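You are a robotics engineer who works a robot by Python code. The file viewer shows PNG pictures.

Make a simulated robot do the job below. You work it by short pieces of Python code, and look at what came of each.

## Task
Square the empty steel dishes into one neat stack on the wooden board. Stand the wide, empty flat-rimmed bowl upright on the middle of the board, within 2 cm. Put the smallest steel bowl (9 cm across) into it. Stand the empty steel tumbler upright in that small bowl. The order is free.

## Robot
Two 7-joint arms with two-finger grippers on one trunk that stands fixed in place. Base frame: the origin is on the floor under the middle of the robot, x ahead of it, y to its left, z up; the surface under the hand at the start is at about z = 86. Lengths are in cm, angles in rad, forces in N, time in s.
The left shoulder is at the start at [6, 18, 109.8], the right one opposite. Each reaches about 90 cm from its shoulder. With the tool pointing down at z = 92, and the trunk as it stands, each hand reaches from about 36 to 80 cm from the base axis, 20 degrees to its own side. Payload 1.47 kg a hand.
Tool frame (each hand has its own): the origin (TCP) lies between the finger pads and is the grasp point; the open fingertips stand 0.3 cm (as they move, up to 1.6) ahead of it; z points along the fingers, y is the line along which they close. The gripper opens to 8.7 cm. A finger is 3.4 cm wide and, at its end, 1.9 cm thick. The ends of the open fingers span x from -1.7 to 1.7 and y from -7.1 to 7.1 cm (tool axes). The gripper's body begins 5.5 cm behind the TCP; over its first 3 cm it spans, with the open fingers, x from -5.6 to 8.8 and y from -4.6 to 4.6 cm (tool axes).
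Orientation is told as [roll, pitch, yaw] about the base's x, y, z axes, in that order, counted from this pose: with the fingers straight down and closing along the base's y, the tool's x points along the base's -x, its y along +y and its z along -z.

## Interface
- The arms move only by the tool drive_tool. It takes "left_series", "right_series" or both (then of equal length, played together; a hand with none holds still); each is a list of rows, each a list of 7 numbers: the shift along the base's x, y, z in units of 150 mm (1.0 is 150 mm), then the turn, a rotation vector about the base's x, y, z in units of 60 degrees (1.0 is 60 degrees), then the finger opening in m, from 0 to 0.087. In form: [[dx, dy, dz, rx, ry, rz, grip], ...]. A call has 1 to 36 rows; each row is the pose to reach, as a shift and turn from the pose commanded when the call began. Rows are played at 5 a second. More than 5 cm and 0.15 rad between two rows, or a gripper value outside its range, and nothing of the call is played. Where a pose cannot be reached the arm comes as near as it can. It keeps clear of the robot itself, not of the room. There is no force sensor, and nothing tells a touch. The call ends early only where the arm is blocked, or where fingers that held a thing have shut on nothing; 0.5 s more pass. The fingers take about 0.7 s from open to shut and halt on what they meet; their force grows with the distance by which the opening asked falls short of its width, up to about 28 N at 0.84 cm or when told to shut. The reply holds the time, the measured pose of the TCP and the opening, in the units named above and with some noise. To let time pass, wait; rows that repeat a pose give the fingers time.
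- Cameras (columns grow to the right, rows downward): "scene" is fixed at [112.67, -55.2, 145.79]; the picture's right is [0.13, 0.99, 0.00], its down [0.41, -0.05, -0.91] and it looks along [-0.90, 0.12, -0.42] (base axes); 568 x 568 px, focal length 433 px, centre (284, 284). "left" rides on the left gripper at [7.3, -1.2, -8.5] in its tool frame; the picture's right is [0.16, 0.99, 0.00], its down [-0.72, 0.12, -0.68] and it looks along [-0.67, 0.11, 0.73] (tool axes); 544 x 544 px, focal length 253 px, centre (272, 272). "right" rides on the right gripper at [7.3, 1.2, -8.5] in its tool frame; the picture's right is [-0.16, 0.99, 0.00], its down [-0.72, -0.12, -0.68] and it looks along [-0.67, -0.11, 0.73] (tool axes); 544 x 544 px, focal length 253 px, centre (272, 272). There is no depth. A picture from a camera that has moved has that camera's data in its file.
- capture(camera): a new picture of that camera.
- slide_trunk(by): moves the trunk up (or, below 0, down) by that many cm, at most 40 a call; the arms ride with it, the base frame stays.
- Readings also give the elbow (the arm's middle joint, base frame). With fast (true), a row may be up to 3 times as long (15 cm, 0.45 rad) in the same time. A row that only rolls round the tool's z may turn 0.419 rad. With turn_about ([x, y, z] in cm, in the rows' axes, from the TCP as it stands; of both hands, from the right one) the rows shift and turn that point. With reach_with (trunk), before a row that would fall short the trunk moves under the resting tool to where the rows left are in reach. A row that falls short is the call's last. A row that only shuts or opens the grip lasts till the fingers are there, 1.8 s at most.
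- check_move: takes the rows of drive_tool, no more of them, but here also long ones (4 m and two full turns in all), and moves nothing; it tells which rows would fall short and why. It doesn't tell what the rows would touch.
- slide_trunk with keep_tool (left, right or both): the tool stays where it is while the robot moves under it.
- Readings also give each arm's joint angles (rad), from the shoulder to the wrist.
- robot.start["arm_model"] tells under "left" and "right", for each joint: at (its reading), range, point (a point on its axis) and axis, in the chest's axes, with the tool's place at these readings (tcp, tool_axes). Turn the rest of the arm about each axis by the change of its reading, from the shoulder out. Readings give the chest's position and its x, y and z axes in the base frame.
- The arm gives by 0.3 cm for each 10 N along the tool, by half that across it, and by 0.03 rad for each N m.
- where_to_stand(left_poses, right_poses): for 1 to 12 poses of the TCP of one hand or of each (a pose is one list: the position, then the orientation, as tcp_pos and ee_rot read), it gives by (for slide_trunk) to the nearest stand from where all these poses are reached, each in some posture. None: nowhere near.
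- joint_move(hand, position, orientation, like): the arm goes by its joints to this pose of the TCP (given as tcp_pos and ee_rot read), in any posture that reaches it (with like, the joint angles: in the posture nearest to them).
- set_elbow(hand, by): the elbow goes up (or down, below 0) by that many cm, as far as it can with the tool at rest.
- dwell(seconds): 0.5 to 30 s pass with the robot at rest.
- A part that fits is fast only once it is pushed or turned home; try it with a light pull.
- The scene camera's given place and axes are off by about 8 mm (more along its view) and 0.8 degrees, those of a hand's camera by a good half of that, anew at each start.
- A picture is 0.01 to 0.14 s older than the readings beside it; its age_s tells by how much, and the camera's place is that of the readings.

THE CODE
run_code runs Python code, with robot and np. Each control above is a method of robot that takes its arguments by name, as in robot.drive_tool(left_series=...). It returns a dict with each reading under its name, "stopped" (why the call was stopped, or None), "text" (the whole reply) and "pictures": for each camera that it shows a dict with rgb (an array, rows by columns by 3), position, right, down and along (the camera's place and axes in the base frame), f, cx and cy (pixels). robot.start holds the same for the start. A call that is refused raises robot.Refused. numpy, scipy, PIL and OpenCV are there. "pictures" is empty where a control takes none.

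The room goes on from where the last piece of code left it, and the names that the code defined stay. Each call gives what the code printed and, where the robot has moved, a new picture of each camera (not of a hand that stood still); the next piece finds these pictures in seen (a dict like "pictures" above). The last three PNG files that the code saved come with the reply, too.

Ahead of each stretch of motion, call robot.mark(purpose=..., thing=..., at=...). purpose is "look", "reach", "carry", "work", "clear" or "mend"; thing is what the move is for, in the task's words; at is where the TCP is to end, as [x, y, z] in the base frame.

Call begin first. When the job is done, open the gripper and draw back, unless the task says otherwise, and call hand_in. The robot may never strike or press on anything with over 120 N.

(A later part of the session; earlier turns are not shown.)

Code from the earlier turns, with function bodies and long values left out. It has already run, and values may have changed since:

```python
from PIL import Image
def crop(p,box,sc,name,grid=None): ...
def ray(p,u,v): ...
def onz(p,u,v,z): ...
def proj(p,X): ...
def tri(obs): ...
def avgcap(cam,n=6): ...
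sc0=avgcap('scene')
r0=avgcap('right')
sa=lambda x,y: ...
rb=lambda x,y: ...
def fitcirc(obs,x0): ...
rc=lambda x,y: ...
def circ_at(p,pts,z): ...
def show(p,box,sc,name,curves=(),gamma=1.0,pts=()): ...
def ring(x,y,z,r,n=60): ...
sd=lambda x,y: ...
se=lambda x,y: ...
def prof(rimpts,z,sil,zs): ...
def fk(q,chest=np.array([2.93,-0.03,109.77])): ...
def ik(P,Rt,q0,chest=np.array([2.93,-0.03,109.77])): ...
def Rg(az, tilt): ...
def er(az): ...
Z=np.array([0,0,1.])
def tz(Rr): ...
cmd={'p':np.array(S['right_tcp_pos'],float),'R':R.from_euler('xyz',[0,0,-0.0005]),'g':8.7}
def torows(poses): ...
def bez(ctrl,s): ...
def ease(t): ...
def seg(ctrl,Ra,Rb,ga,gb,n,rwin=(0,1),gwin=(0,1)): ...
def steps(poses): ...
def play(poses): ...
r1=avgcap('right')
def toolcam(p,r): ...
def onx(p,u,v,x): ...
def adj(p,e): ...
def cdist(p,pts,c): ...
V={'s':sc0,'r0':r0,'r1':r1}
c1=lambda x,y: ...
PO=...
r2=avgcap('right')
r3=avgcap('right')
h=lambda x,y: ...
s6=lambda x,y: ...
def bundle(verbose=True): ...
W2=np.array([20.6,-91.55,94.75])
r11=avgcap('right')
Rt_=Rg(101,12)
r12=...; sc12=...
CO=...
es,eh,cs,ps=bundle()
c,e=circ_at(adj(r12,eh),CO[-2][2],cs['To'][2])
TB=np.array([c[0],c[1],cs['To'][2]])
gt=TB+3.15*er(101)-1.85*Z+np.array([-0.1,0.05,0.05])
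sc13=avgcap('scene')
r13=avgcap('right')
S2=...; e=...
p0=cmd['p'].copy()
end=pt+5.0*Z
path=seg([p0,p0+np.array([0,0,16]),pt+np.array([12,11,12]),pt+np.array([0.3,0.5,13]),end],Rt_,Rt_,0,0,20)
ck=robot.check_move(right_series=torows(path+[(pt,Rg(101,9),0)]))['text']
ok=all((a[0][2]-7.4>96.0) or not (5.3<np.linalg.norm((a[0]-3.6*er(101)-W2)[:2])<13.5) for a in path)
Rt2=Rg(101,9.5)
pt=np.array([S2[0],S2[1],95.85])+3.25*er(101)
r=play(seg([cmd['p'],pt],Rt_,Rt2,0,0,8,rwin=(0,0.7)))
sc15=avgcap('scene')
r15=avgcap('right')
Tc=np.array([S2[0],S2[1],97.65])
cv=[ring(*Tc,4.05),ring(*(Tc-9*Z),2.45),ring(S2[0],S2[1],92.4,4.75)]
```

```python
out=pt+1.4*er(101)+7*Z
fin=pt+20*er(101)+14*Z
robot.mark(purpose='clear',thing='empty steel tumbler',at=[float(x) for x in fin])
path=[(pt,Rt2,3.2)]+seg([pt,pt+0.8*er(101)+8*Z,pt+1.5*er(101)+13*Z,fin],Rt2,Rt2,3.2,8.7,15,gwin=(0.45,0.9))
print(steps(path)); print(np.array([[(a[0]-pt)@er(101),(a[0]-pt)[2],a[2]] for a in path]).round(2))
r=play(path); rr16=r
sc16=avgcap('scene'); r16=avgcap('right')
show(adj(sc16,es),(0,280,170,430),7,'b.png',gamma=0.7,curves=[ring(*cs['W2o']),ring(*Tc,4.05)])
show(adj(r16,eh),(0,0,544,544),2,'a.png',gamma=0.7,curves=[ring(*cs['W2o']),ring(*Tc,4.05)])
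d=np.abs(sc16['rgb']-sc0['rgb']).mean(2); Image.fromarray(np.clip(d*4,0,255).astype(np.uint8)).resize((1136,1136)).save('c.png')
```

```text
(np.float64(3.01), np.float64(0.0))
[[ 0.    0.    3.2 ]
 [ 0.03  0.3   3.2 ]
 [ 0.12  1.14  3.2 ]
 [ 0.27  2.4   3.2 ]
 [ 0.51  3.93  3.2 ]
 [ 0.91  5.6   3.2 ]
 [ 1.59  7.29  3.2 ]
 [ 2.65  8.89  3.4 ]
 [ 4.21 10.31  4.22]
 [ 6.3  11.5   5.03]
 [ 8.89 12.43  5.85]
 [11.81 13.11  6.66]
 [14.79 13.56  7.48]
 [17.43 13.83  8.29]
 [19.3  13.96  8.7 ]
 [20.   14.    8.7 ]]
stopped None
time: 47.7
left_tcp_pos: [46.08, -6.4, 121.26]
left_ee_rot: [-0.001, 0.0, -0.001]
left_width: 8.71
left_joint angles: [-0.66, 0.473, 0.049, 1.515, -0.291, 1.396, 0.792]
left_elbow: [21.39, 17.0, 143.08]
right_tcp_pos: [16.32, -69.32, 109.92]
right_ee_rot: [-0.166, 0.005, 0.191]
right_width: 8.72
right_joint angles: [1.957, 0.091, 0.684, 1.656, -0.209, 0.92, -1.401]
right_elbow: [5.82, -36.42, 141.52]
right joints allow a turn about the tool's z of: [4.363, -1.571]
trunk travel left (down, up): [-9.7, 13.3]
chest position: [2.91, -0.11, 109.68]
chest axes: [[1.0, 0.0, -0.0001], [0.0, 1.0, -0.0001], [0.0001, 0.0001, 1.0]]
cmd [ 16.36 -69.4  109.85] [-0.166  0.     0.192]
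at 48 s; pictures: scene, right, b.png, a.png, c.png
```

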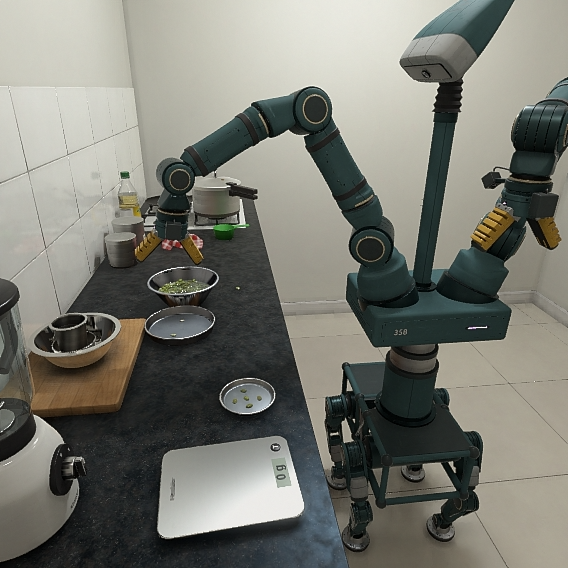

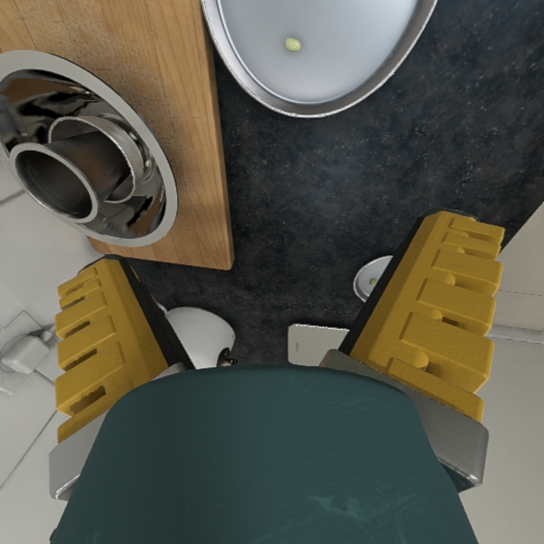

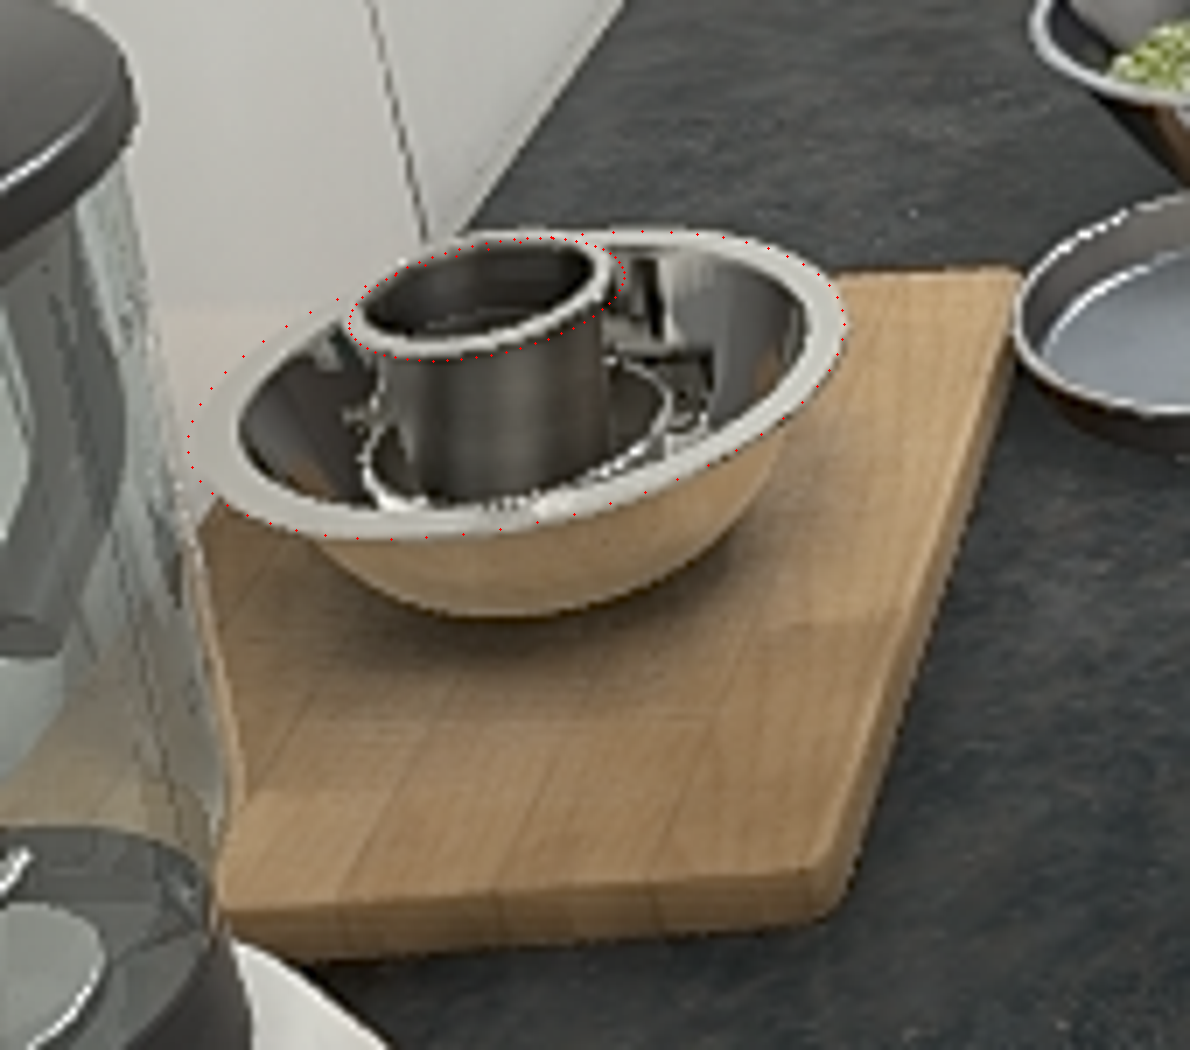

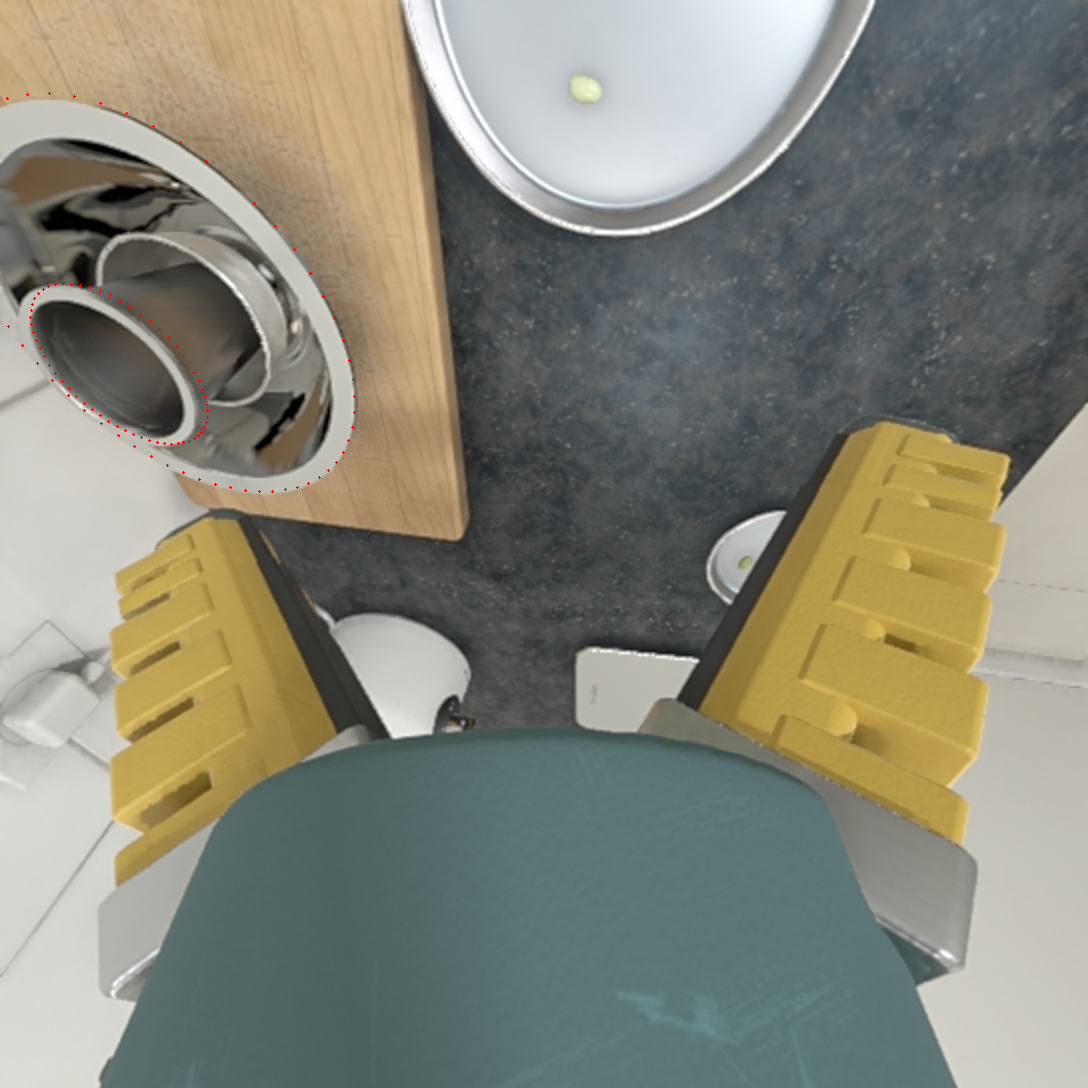

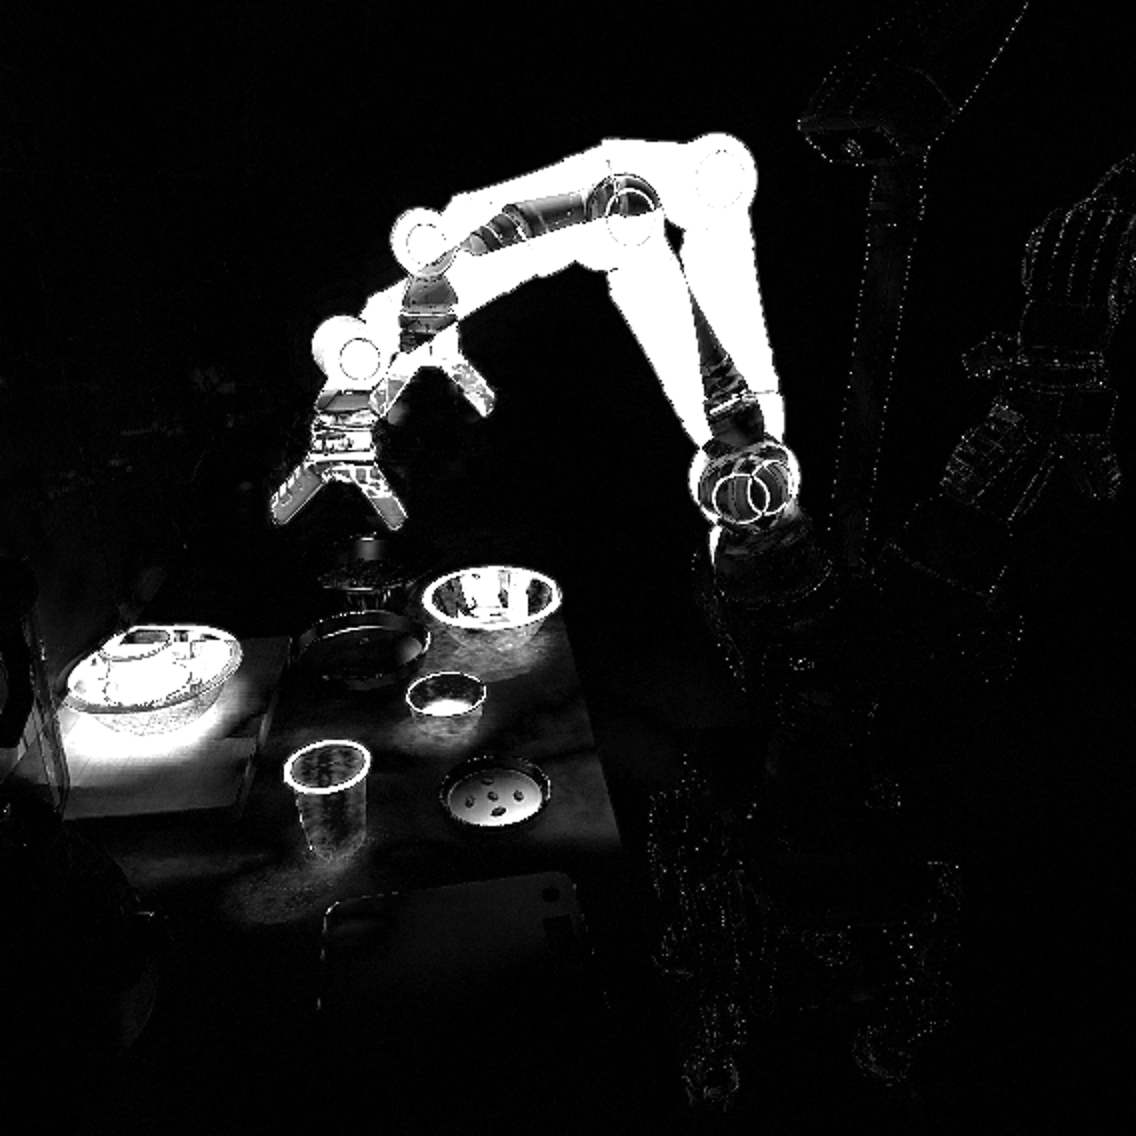

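```python
p=adj(r16,eh)
wc,e=circ_at(p,[h(*t) for t in [(50,99),(150,127),(250,203),(320,290),(355,400),(335,462),(270,492),(200,480)]],94.66); print('wide',wc,e)
print('tumbler',circ_at(p,[h(*t) for t in [(18,315),(60,284),(130,315),(185,372),(200,420),(165,444)]],97.6))
print('board +x corners',onz(p,*h(462,542),88.15).round(1),onz(p,*h(190,503),88.15).round(1))
mid=(ps['bFL']+ps['bNR'])/2; print('board middle',mid.round(2),'offset',np.linalg.norm(mid[:2]-wc[:2]).round(2))
X=onz(adj(sc16,es),238.5,288.5,86.4); print('speck',X.round(1),[proj(adj(q,eh),X).round() for q in (r0,r1,r2,r3)])
a=np.concatenate([q['rgb'][250:330,140:290] for q in (sc0,sc16)],0).astype(np.uint8)
Image.fromarray(a).resize((1050,1120),Image.BICUBIC).save('a.png')
```

```text
wide [ 20.57 -91.65   9.78] 0.08
tumbler (array([ 20.91, -92.88,   4.12]), np.float64(0.08))
board +x corners [ 39.1 -79.5  88.2] [  38.7 -104.6   88.2]
board middle [ 20.99 -91.52  88.2 ] offset 0.44
speck [-18.2 -53.4  86.4] [array([[ 278., -309.]]), array([[130.,  89.]]), array([[ 41., 115.]]), array([[120.,  73.]])]
at 48 s; pictures: a.png
```

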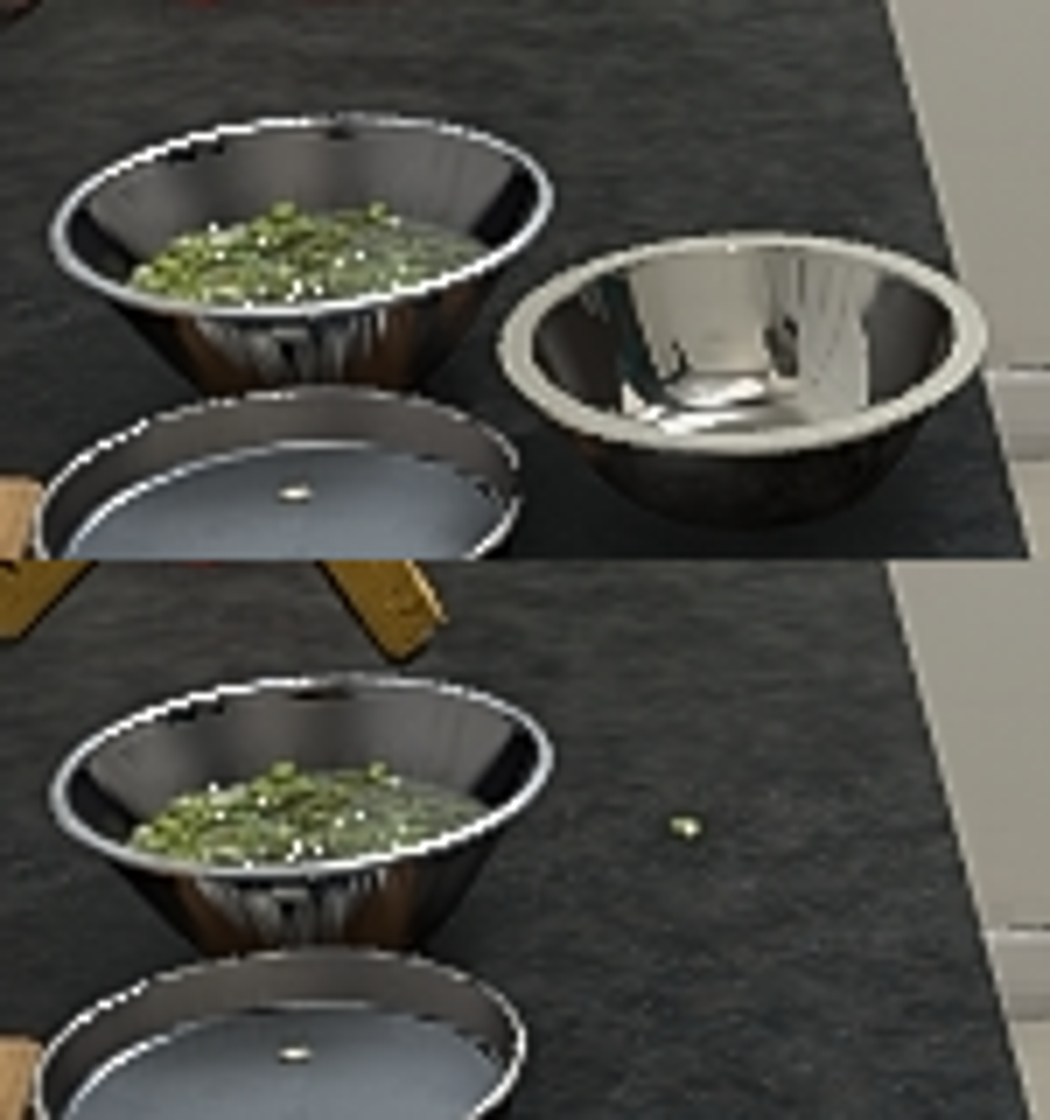

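Request:
hand_in()

```text
Handed in.
```

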